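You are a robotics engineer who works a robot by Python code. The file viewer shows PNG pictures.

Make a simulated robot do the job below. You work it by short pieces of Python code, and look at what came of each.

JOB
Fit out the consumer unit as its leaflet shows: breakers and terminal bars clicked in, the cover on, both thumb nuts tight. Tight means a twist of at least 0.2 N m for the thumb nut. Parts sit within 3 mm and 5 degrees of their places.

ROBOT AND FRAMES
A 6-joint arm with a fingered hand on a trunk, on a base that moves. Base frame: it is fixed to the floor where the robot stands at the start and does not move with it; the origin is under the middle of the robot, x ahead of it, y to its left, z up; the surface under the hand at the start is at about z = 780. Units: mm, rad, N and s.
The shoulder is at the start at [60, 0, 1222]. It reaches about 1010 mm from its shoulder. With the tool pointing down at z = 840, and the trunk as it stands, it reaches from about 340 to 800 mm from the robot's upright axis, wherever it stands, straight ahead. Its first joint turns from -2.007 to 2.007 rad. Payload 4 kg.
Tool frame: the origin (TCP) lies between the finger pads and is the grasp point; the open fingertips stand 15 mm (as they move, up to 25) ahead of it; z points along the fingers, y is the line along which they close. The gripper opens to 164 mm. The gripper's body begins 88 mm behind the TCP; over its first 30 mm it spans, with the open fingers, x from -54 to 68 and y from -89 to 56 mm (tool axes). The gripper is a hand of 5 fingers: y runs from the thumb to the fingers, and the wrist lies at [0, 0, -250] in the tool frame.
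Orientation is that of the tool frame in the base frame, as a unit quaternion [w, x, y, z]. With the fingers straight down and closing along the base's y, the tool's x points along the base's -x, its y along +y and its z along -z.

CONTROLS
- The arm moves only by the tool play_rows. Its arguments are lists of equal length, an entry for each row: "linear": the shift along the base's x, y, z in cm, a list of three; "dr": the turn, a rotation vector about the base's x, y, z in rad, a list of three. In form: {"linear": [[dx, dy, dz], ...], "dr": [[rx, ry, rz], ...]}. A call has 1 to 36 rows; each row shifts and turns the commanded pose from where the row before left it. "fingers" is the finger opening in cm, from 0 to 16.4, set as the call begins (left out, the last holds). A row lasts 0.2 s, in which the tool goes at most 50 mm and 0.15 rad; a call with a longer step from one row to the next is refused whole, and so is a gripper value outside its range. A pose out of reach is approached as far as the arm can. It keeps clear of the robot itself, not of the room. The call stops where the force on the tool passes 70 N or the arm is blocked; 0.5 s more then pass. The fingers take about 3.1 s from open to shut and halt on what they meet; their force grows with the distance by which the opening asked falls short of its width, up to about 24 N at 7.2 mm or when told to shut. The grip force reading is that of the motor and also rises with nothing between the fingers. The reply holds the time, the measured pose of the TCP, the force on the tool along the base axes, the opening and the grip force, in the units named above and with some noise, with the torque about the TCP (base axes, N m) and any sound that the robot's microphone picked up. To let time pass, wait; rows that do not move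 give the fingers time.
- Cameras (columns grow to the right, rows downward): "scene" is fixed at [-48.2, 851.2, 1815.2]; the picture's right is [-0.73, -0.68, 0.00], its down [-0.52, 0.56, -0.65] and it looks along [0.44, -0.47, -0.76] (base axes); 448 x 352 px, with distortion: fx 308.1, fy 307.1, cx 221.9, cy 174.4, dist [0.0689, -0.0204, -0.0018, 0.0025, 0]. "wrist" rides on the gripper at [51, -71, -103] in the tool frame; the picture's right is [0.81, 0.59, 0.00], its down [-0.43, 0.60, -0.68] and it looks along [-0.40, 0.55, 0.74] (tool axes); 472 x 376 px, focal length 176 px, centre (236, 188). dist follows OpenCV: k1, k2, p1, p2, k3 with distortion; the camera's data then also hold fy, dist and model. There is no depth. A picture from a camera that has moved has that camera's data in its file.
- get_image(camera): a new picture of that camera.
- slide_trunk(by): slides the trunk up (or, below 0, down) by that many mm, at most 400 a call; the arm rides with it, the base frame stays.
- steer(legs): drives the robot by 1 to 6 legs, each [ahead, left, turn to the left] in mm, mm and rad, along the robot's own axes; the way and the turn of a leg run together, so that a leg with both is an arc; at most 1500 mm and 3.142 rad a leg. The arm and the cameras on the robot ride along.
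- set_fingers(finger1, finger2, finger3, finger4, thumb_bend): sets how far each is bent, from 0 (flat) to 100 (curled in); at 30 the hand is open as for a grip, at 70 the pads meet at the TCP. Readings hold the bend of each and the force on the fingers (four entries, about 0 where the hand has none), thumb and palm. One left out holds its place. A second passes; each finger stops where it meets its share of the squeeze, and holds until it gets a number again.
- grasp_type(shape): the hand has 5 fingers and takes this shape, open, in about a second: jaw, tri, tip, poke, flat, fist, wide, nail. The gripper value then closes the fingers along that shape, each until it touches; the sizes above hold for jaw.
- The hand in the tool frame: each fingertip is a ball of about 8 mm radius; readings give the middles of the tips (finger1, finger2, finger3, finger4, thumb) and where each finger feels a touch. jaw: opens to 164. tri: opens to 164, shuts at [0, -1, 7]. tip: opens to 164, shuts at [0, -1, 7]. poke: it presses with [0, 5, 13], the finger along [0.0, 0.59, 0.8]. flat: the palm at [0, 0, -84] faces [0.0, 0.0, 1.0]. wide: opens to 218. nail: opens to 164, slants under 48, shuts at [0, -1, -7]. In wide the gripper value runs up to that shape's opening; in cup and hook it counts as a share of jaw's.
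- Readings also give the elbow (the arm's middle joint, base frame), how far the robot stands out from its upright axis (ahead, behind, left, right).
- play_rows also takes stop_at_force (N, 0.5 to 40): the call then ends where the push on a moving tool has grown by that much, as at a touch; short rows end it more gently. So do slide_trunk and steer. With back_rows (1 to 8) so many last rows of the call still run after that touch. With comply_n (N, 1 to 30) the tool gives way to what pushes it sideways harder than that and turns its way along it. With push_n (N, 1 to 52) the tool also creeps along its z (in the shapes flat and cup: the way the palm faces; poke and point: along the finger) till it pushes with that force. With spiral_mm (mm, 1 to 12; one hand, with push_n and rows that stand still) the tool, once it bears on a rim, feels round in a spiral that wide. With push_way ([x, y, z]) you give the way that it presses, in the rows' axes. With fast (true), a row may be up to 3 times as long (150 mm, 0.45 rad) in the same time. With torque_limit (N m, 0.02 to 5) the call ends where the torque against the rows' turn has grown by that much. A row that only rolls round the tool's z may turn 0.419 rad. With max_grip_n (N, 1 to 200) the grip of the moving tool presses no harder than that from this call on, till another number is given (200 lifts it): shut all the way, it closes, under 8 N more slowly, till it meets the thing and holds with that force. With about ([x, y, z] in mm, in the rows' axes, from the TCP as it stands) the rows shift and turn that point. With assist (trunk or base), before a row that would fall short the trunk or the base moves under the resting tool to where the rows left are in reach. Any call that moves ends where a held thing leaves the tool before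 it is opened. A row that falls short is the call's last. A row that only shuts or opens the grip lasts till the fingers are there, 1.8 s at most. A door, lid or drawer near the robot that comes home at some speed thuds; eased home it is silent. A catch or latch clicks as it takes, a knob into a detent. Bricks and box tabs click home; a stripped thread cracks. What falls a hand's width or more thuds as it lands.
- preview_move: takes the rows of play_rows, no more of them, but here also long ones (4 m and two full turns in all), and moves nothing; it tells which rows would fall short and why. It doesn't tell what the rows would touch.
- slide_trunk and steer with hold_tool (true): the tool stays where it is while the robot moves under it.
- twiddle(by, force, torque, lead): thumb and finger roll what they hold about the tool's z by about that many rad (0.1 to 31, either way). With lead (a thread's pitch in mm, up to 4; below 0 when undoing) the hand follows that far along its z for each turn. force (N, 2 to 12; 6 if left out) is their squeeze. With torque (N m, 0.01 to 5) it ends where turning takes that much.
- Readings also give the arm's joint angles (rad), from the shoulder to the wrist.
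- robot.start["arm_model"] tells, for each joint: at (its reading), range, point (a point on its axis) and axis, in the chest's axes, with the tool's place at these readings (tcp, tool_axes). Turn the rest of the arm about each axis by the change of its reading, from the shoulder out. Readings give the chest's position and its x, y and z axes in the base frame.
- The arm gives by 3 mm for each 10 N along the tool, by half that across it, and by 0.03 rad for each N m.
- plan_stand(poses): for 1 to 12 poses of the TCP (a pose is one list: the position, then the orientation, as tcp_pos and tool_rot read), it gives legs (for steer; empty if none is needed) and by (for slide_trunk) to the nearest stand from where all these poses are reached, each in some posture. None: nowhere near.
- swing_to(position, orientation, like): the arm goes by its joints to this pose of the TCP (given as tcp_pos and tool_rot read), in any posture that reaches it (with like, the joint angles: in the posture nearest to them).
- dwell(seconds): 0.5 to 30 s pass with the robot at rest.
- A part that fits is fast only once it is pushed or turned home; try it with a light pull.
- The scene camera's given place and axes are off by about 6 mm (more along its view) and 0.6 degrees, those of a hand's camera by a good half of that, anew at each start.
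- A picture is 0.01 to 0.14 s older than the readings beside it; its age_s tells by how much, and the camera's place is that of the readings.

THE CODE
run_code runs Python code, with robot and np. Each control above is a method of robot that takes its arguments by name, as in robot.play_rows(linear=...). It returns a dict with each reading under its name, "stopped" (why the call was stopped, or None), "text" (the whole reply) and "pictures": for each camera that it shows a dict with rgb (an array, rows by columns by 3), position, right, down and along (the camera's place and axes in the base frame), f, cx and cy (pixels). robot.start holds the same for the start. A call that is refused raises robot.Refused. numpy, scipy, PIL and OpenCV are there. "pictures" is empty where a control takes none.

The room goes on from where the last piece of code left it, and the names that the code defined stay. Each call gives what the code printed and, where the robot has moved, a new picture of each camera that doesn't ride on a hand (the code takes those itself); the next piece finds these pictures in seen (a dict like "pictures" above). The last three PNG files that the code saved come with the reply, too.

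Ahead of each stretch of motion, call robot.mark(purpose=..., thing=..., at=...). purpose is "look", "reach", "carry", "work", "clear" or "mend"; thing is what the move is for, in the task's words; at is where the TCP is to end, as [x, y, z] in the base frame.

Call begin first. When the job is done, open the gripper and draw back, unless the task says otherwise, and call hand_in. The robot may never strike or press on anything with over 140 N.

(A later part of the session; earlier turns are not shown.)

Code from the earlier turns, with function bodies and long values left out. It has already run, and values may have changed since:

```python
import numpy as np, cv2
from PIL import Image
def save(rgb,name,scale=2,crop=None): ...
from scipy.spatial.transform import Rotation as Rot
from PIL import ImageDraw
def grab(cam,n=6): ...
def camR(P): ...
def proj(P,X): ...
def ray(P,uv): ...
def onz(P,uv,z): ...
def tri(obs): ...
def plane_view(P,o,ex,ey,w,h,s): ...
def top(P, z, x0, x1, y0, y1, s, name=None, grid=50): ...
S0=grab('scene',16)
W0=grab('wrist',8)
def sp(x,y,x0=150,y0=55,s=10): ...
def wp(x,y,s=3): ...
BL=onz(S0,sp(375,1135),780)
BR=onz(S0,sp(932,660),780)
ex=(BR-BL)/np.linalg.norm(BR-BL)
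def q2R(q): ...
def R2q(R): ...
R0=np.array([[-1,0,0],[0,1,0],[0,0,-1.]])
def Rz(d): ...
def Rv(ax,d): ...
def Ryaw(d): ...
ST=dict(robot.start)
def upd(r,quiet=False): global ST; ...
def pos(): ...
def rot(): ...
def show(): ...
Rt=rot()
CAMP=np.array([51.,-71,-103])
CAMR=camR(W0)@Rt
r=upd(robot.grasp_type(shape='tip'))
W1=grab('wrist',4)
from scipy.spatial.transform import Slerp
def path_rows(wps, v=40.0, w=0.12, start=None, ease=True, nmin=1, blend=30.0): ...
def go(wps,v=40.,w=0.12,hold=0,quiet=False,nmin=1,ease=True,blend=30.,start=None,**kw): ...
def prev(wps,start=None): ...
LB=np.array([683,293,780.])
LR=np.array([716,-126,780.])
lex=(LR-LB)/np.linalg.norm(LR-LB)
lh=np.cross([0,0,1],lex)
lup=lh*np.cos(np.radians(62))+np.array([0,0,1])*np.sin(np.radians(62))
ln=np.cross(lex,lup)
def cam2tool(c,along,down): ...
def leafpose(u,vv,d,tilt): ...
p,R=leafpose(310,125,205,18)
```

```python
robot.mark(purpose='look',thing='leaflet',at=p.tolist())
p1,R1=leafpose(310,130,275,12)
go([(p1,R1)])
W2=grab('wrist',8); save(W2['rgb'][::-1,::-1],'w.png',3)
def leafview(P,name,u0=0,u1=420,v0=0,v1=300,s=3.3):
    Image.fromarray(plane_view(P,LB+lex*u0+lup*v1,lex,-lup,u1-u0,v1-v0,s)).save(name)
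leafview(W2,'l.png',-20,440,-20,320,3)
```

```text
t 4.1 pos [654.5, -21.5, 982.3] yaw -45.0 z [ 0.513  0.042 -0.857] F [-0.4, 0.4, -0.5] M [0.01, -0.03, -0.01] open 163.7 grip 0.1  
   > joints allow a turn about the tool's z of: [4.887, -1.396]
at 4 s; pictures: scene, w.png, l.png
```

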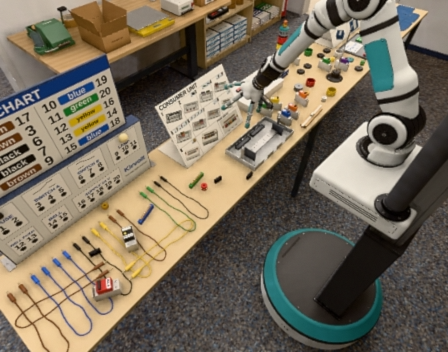

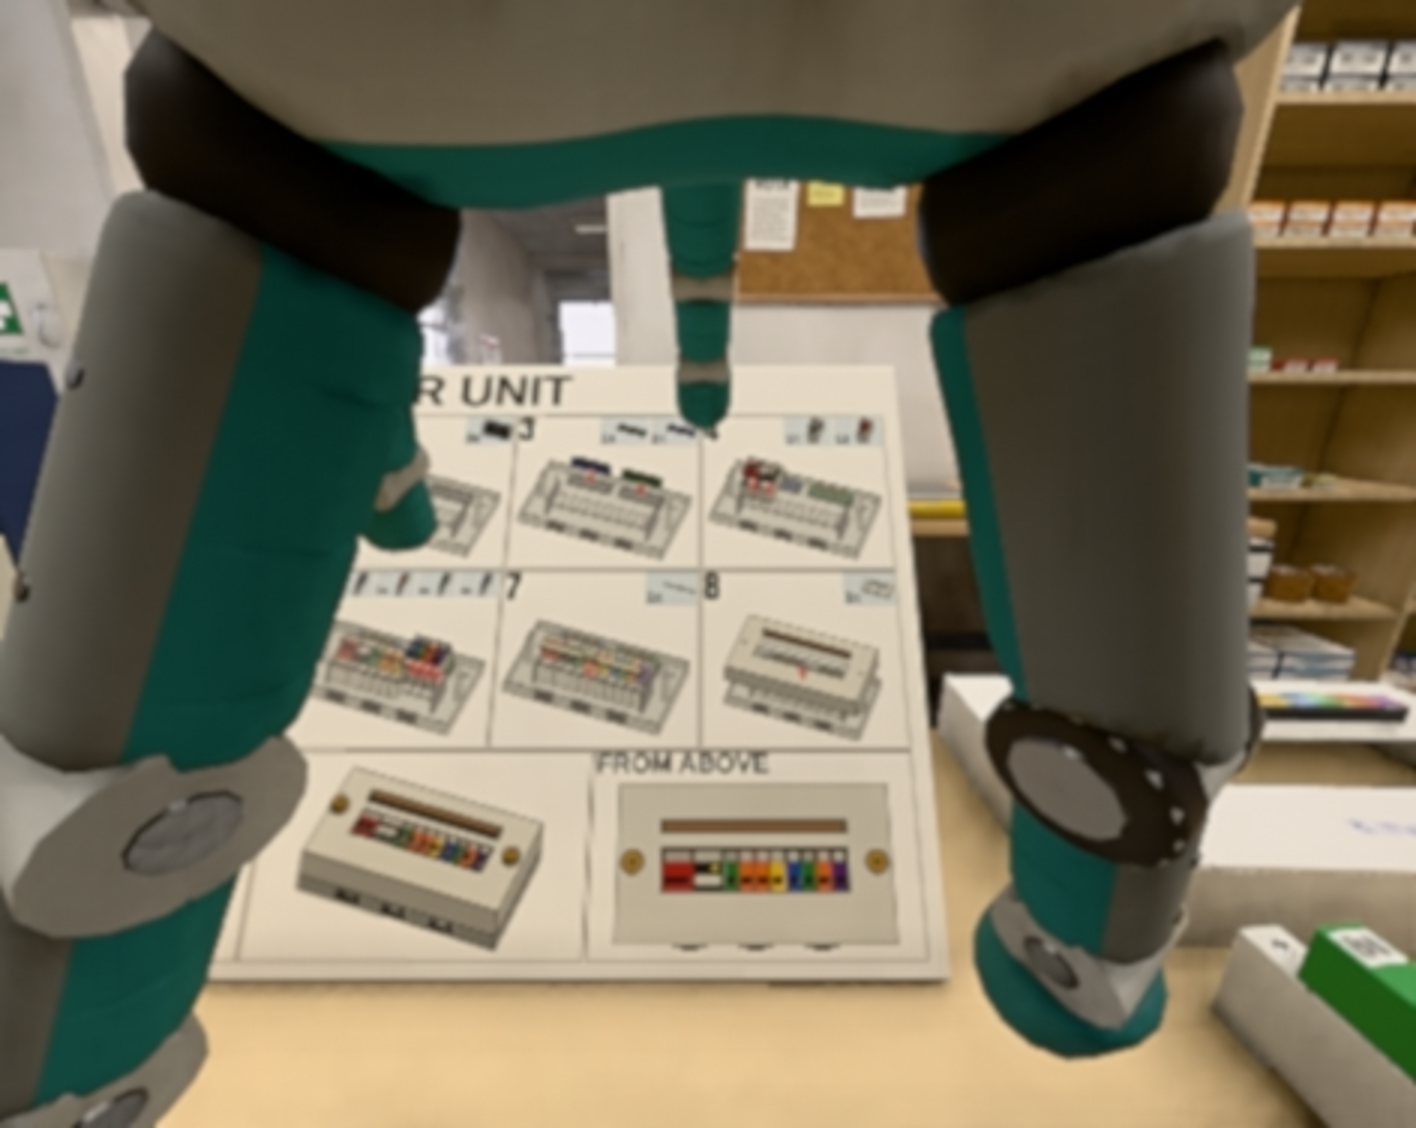

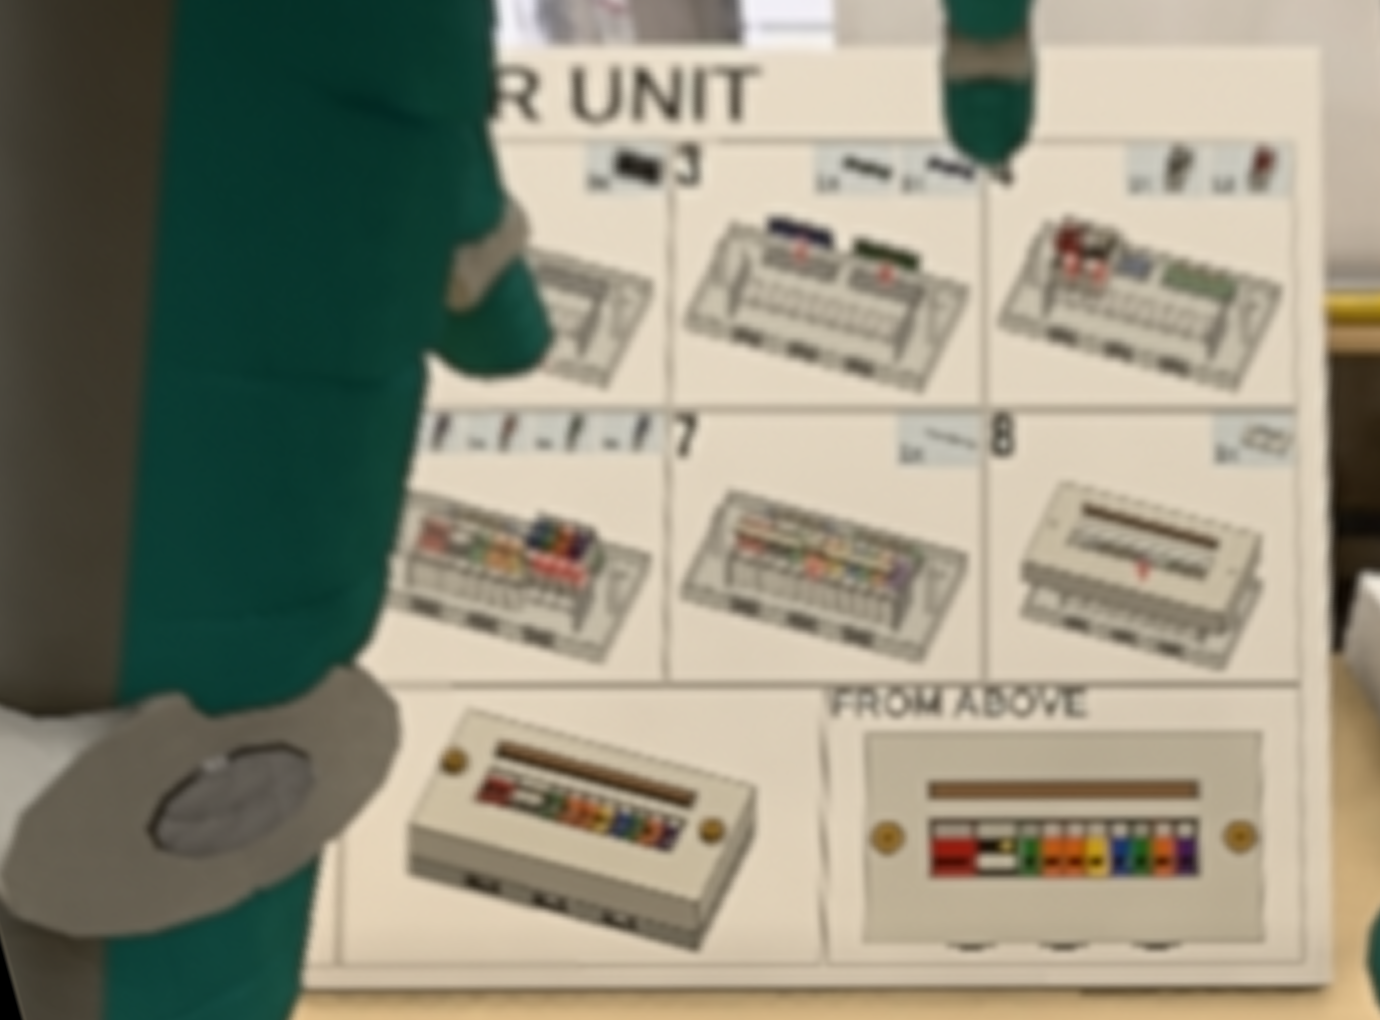

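```python
def wf(x,y,s=3): return (471-(x/s-0.5),375-(y/s-0.5))
print(tri([(S0,sp(932,660)),(W0,wp(549,459)),(W2,wf(948,979))]))
print(tri([(W0,wp(549,459)),(W2,wf(948,979))]))
print(tri([(S0,sp(717,88)),(W2,wf(893,366))]))
for X in [tri([(W0,wp(549,459)),(W2,wf(948,979))])[0],tri([(S0,sp(717,88)),(W2,wf(893,366))])[0]]:
    print((X-LB)@lex,(X-LB)@lup,(X-LB)@ln)
S1=grab('scene',12)
save(np.clip(S1['rgb'],0,255),'s2.png',10,(265,15,385,115))
```

```text
(array([ 711.5302803 , -123.96874436,  783.77319146]), [array([0.8, 0.8]), array([-0.1, -0.3]), array([2.3, 5.6])])
(array([ 707.42356577, -124.33044511,  784.85155931]), [array([ 0.7, -0.9]), array([0.9, 3.1])])
(array([ 859.00131408, -114.26346733, 1048.90038806]), [array([-0. ,  0.1]), array([-0.2,  0.1])])
417.9597272365703 0.33125200159282564 9.711091186186122
419.82507731841815 304.7853656621437 -0.4454303679366036
at 4 s; pictures: s2.png
```

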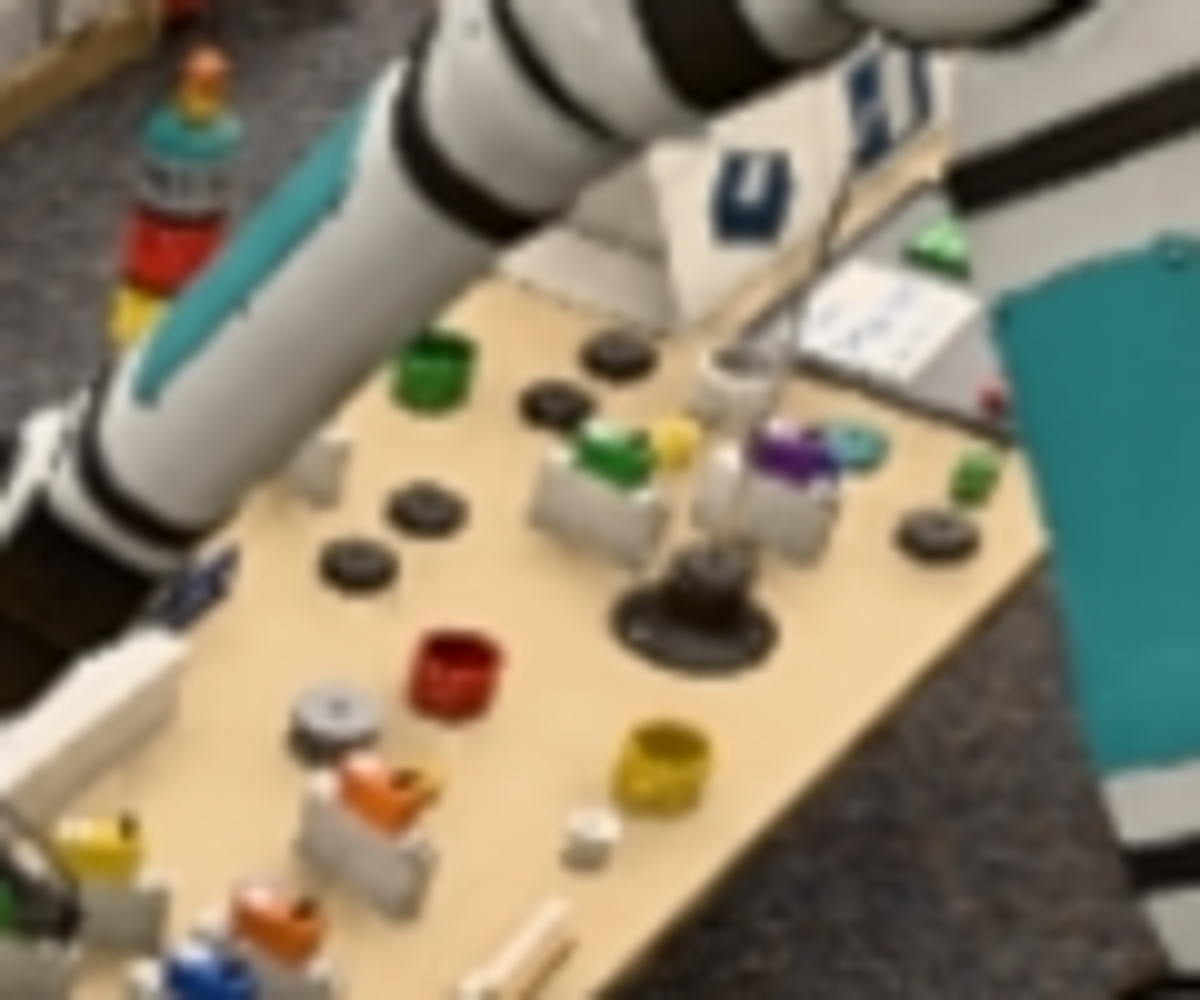

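```python
p,R=leafpose(215,165,183,27)
print(p,R[:,2],[round((p+R@np.array(t)-LB)@ln-8) for t in ST['fingertips']])
robot.mark(purpose='look',thing='leaflet',at=p.tolist())
go([(p,R)],v=30)
W3=grab('wrist',16); save(W3['rgb'][::-1,::-1],'w.png',3)
leafview(W3,'l.png',90,330,80,290,5.5)
```

```text
[ 750.42156224   83.24858098 1003.65686183] [ 0.72070317  0.05831088 -0.69078708] [88, 38, 21, 53, 65]
t 5.8 pos [699.0, 26.6, 991.4] yaw -42.8 z [ 0.605  0.061 -0.794] F [-1.0, -0.3, 0.2] M [0.0, 0.0, 0.01] open 163.7 grip 0.0  
   > out of reach, approached as far as the arm can: row 4 (row 4: joint 6 at its end (1 is at the shoulder); short by 18.0 mm and 0.052 rad)
   > joints allow a turn about the tool's z of: [6.283, -0.175]
at 6 s; pictures: scene, w.png, l.png
```

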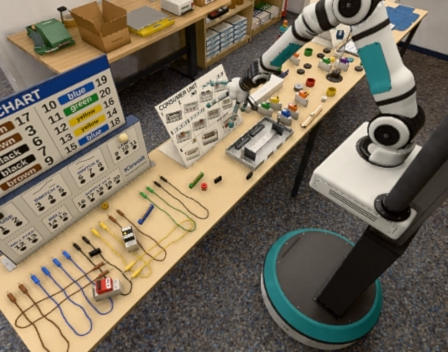

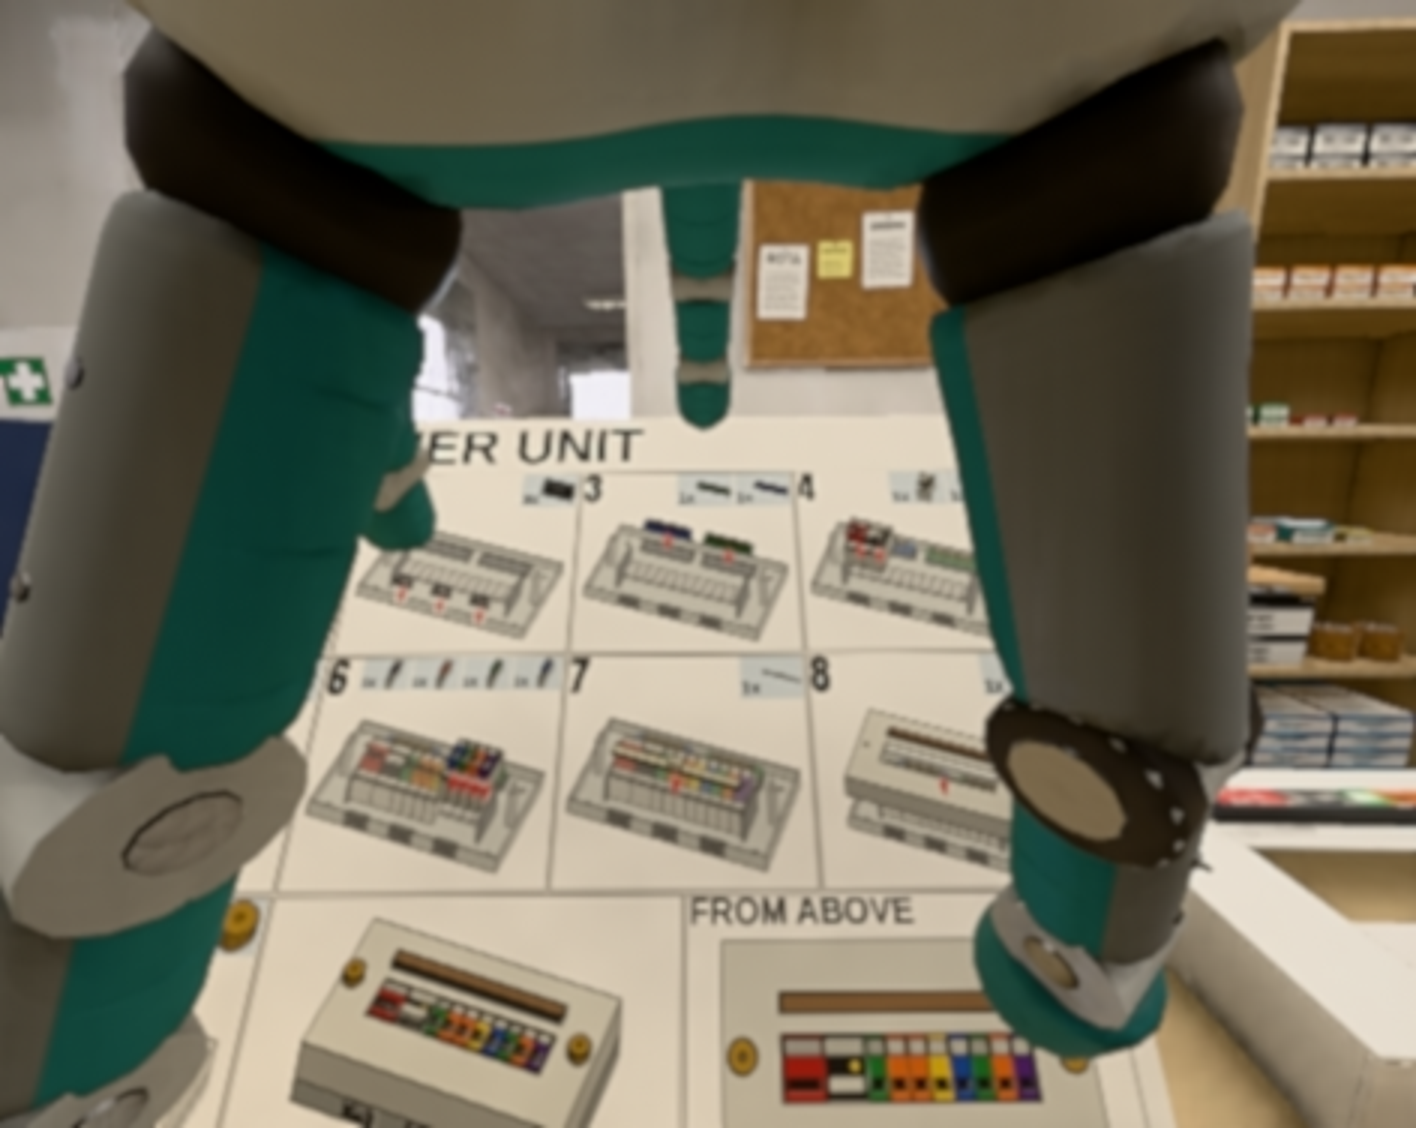

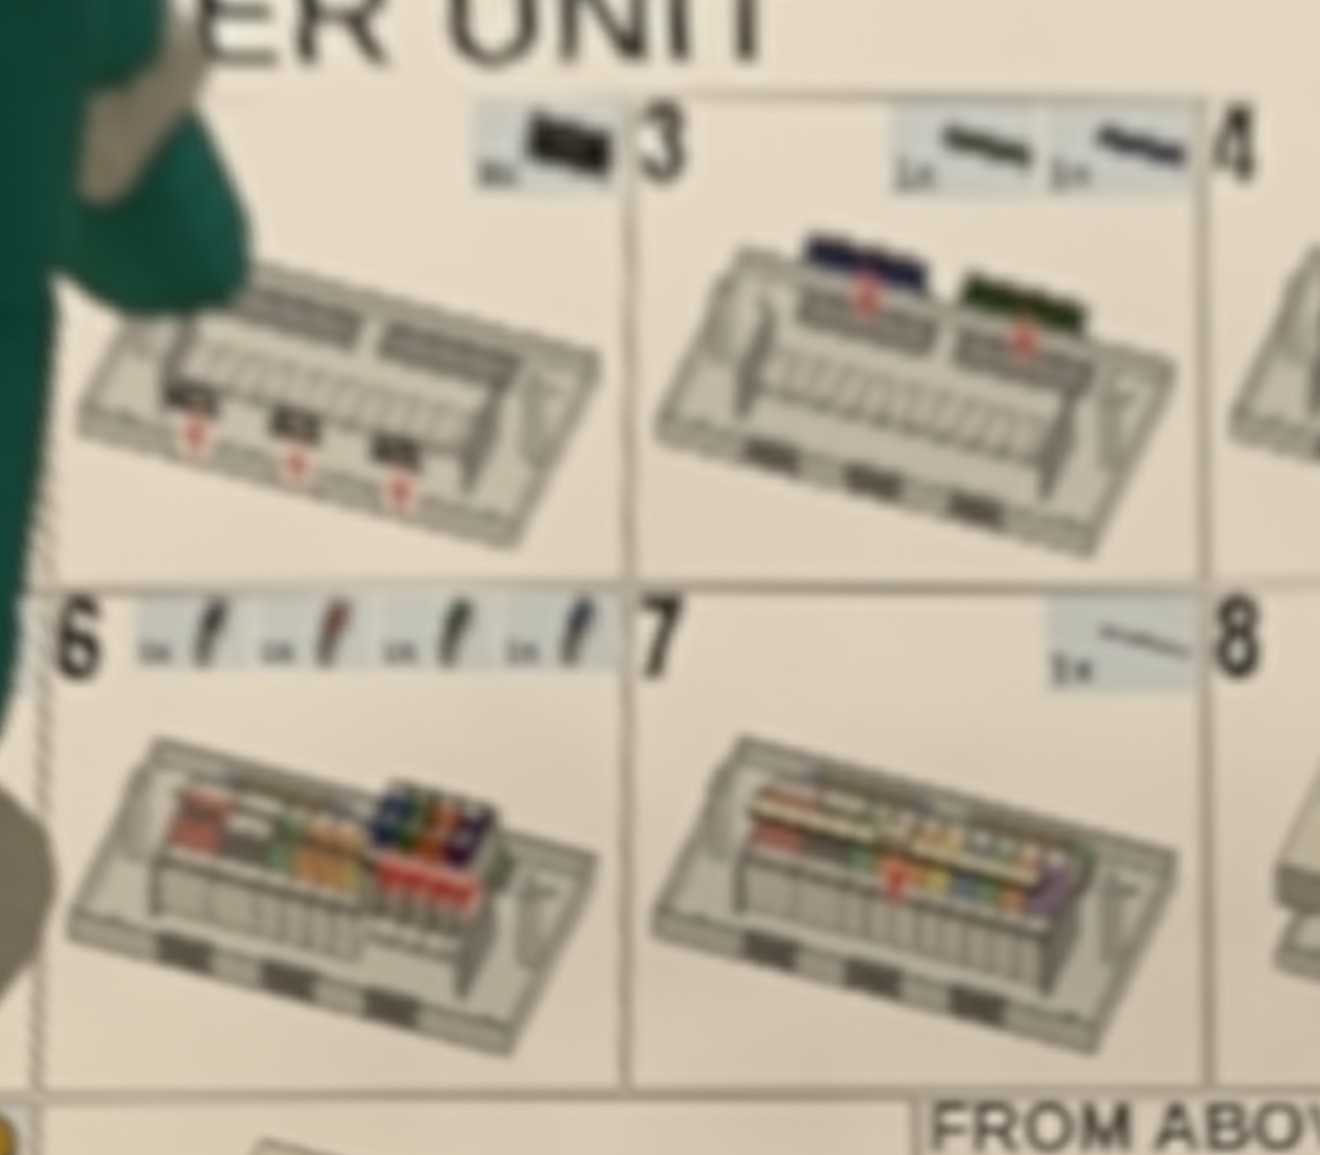

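```python
YAW=-85.7
robot.mark(purpose='reach',thing='grommet',at=[455,140,800])
wps=[([540,40,960],Ryaw(YAW))]
prev(wps)
go(wps)
W4=grab('wrist',8); save(W4['rgb'][::-1,::-1],'w.png',3)
top(W4,785,400,720,-330,200,2.6,'b.png')
print(ST['joint angles'])
```

```text
would fall short: row 1, 2 (row 1: the arm can't take that pose from this posture; short by 75.0 mm and 0.401 rad; another posture of the arm reaches the last pose; with assist the robot looks for a place from which the rows are in reach)
fingertips at the last pose, as now bent (base frame): [[495.0, 150.0, 972.0], [609.0, 98.0, 955.0], [616.0, -7.0, 955.0], [511.0, -75.0, 973.0], [450.0, 34.0, 954.0]]
t 6.5 pos [690.3, 28.2, 991.3] yaw -46.1 z [ 0.586  0.043 -0.809] F [-0.6, -0.2, 0.1] M [0.01, 0.03, 0.01] open 163.7 grip 0.0  
   > out of reach, approached as far as the arm can: row 2 (row 2: the arm can't take that pose from this posture; short by 11.0 mm and 0.07 rad)
   > joints allow a turn about the tool's z of: [6.283, -1.396]
[-0.033, 0.55, 0.0, 1.979, 2.178, 0.028, -2.803]
at 7 s; pictures: scene, w.png, b.png
```

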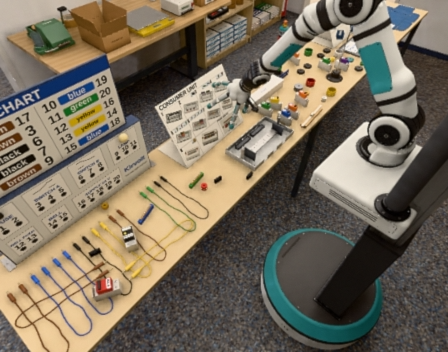

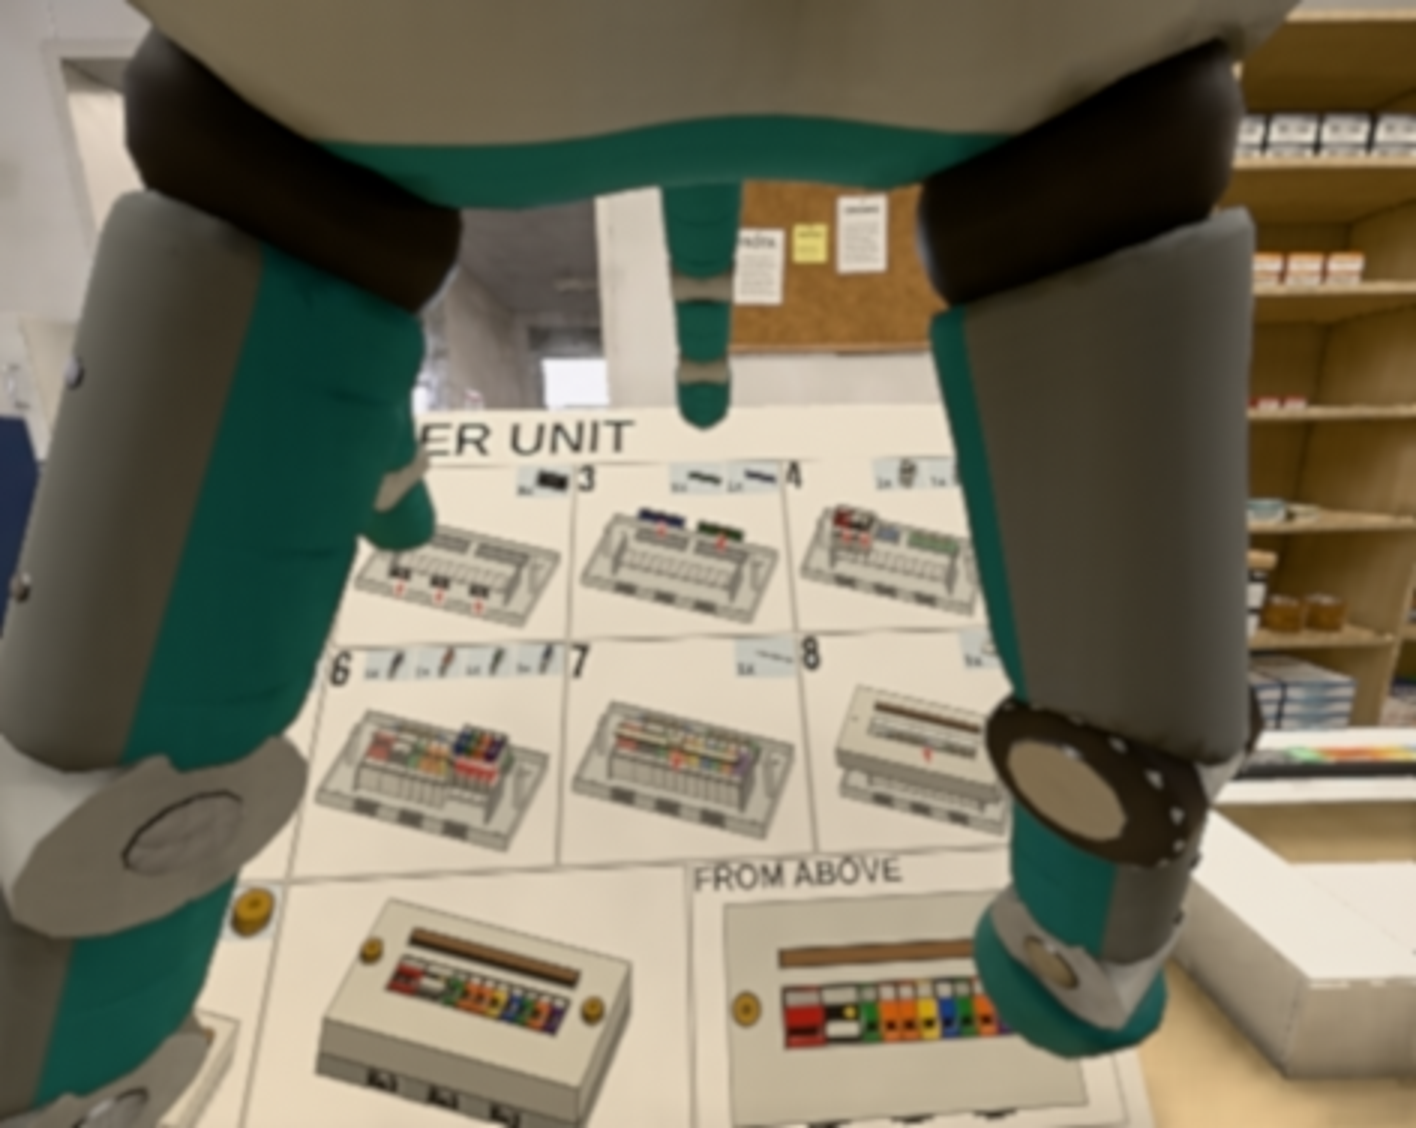

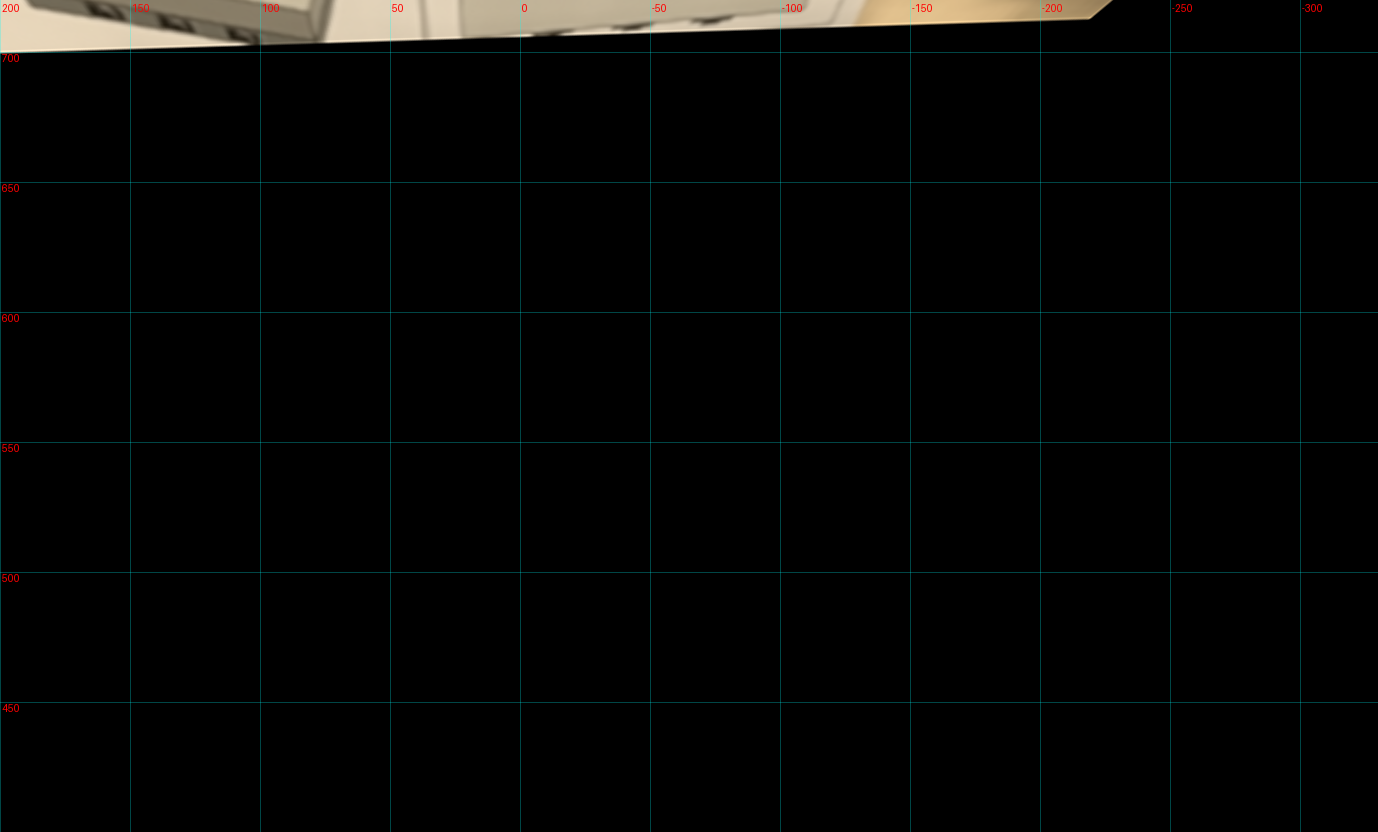

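```python
AM=robot.start['arm_model']
def fk(q,chest=None,all=False):
    chest=np.array(ST['chest position']) if chest is None else np.array(chest)
    CA=np.array(ST['chest axes']).T
    R=np.eye(3);t=np.zeros(3);pts=[]
    for i in range(7):
        a=np.array(AM['axis'][i]);pt=np.array(AM['point'][i])
        pts.append(chest+CA@(R@pt+t))
        if np.linalg.norm(a)<0.5: continue
        Ri=Rot.from_rotvec(a/np.linalg.norm(a)*(q[i]-AM['at'][i])).as_matrix()
        t=R@(pt-Ri@pt)+t;R=R@Ri
    p=chest+CA@(R@np.array(AM['tcp'])+t);Rr=CA@R@np.array(AM['tool_axes']).T
    return (p,Rr,pts) if all else (p,Rr)
from scipy.optimize import least_squares
def ik(p,R,q0,chest=None):
    def f(q):
        a,b=fk(q,chest); return np.concatenate([(a-p)/100,Rot.from_matrix(b@R.T).as_rotvec(),[q[2]]])
    s=least_squares(f,q0); return s.x,s.cost
q0=np.array(ST['joint angles']);print(fk(q0)[0],pos())
q1,c=ik(np.array([540,40,960.]),Ryaw(YAW),[0,0.3,0,2,0,0.9,0]);print(q1.round(3),c)
for t in np.linspace(0,1,9):
    a,b=fk(q0+(q1-q0)*t); T=np.array([a+b@np.array(x) for x in ST['fingertips']])
    print(a.round(),'leaf clr',((T-LB)@ln).min().round()-8,'zmin',T[:,2].min().round()-8)
```

```text
[688.21808252  26.84854592 991.51124505] [690.3  28.2 991.3]
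[-8.200e-02  5.140e-01 -0.000e+00  1.983e+00  1.000e-03  6.440e-01
  6.000e-03] 1.605278648198715e-29
[688.  27. 992.] leaf clr 59.0 zmin 934.0
[691.  50. 998.] leaf clr 59.0 zmin 934.0
[684.  74. 999.] leaf clr 62.0 zmin 933.0
[668.  94. 996.] leaf clr 67.0 zmin 930.0
[644. 107. 988.] leaf clr 75.0 zmin 929.0
[616. 109. 979.] leaf clr 88.0 zmin 929.0
[586.  98. 969.] leaf clr 106.0 zmin 932.0
[560.  75. 962.] leaf clr 128.0 zmin 937.0
[540.  40. 960.] leaf clr 152.0 zmin 944.0
at 7 s; pictures: none, as the robot has not moved
```

```python
def ok(wps,start=None):
    lin,dr=path_rows(wps,v=80,w=0.25,ease=False,start=start)
    r=robot.preview_move(linear=lin[:36],dr=dr[:36]); t=r['text'].split('\n')[0]
    if 'every row' not in t: print('PREVIEW:',t); return False
    return True
def gos(wps,**kw):
    assert ok(wps); return go(wps,**kw)
pt=np.array([490,45,930.]);q1,c=ik(pt,Ryaw(YAW),q1)
upd(robot.swing_to(position=pt.tolist(),orientation=R2q(Ryaw(YAW)),like=q1.tolist()))
W4=grab('wrist',8); save(W4['rgb'][::-1,::-1],'w.png',3)
top(W4,785,400,720,-330,200,2.6,'b.png')
print(ST['joint angles'])
```

```text
t 11.0 pos [490.3, 45.2, 929.9] yaw -85.7 z [-0.003 -0.    -1.   ] F [0.3, 0.1, 0.0] M [0.0, -0.01, 0.0] open 163.7 grip 0.0  
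[-0.103, 0.49, 0.0, 2.142, 0.0, 0.511, 0.026]
at 11 s; pictures: scene, w.png, b.png
```

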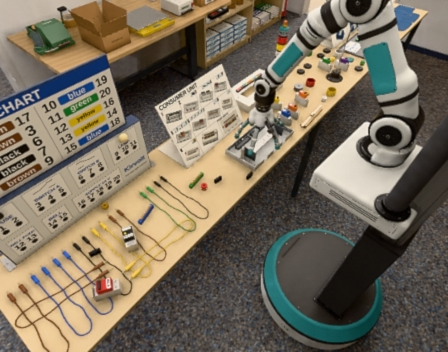

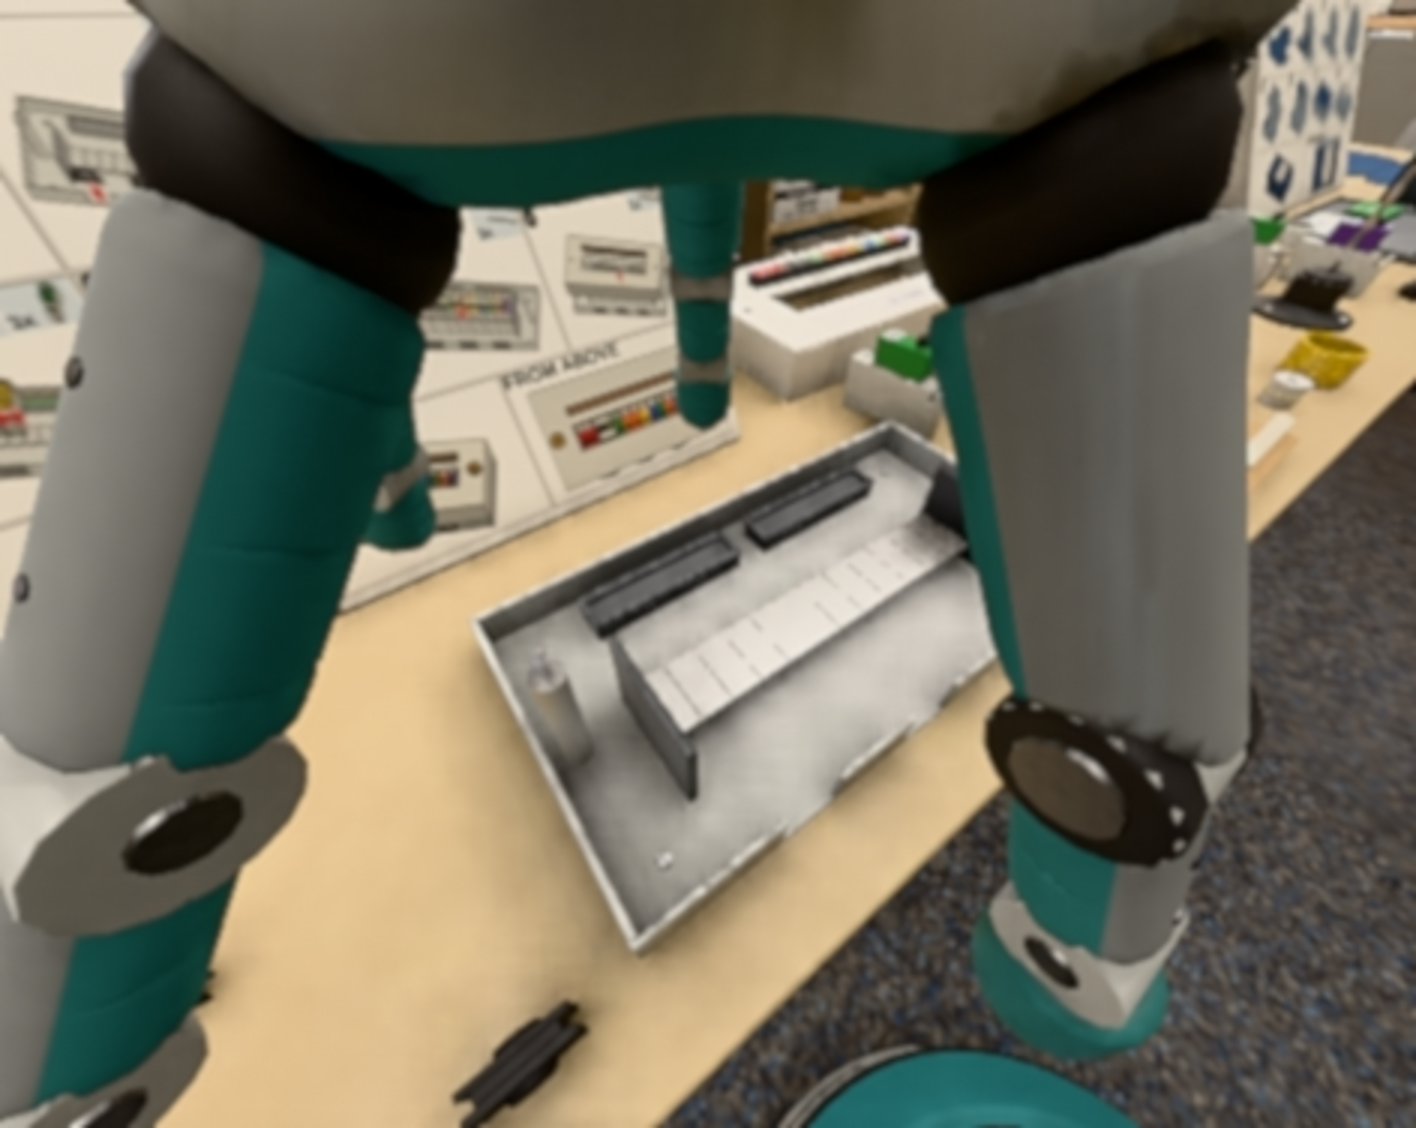

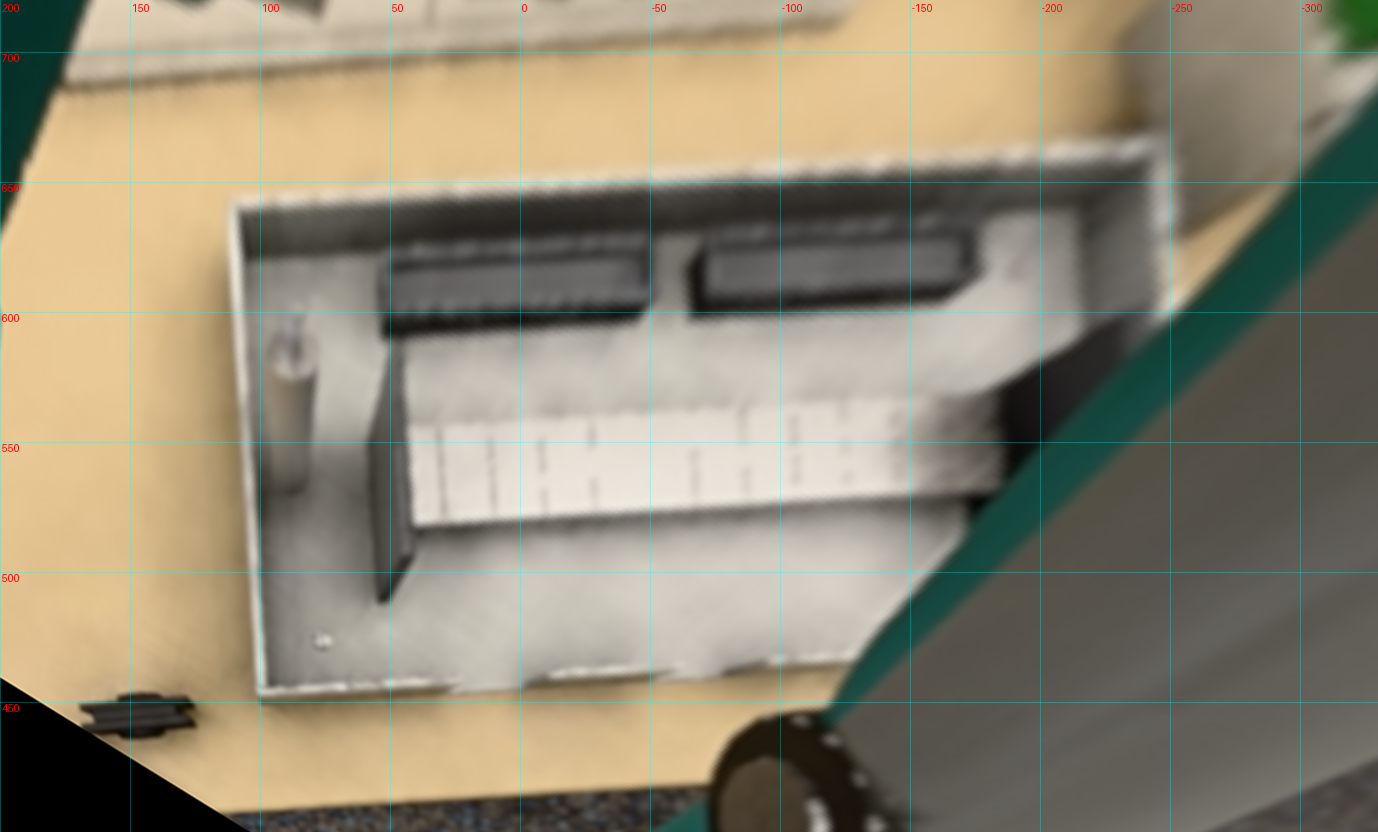

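```python
def sharp(rgb,a=1.0,s=1.2):
    rgb=np.asarray(rgb,np.float32); return np.clip(rgb+a*(rgb-cv2.GaussianBlur(rgb,(0,0),s)),0,255)
def zoom(P,u0,v0,u1,v1,s=8,name=None,flip=True,gam=1.0,a=0.8,pts=None,lines=None,tick=10):
    # picture crop; ticks give original pixel coordinates
    w=int((u1-u0)*s);h=int((v1-v0)*s)
    uu,vv=np.meshgrid(np.arange(w)/s,np.arange(h)/s)
    mu,mv=((u1-uu),(v1-vv)) if flip else (u0+uu,v0+vv)
    im=np.clip(cv2.remap(sharp(P['rgb'],a),mu.astype(np.float32),mv.astype(np.float32),cv2.INTER_CUBIC),0,255)
    im=Image.fromarray((255*(im/255)**gam).astype(np.uint8)); d=ImageDraw.Draw(im,'RGBA')
    T=(lambda u,v:((u1-u)*s,(v1-v)*s)) if flip else (lambda u,v:((u-u0)*s,(v-v0)*s))
    for u in range(int(np.ceil(u0/tick)*tick),int(u1)+1,tick):
        x=T(u,0)[0]; d.line([(x,0),(x,8)],fill=(255,0,0,255)); d.text((x+2,8),str(u),fill=(255,0,0,255))
    for v in range(int(np.ceil(v0/tick)*tick),int(v1)+1,tick):
        y=T(0,v)[1]; d.line([(0,y),(8,y)],fill=(255,0,0,255)); d.text((10,y),str(v),fill=(255,0,0,255))
    for L in (lines or []):
        L=np.array(L,float); q=proj(P,L); d.line([T(*x) for x in q],fill=(0,255,0,200),width=1)
    for X in (pts if pts is not None else []):
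        x,y=T(*proj(P,np.array(X,float))); d.ellipse([x-2,y-2,x+2,y+2],fill=(255,0,255,255))
    if name: im.save(name)
    return im
def zp(x,y,u1,v1,s): return (u1-x/s,v1-y/s)
zoom(W4,130,10,330,250,5,'a.png')
zoom(W0,150,40,330,200,7,'b.png',flip=False)
zoom(W4,265,-1,330,50,18,'c.png',gam=0.5)
```

```text
at 11 s; pictures: a.png, b.png, c.png
```

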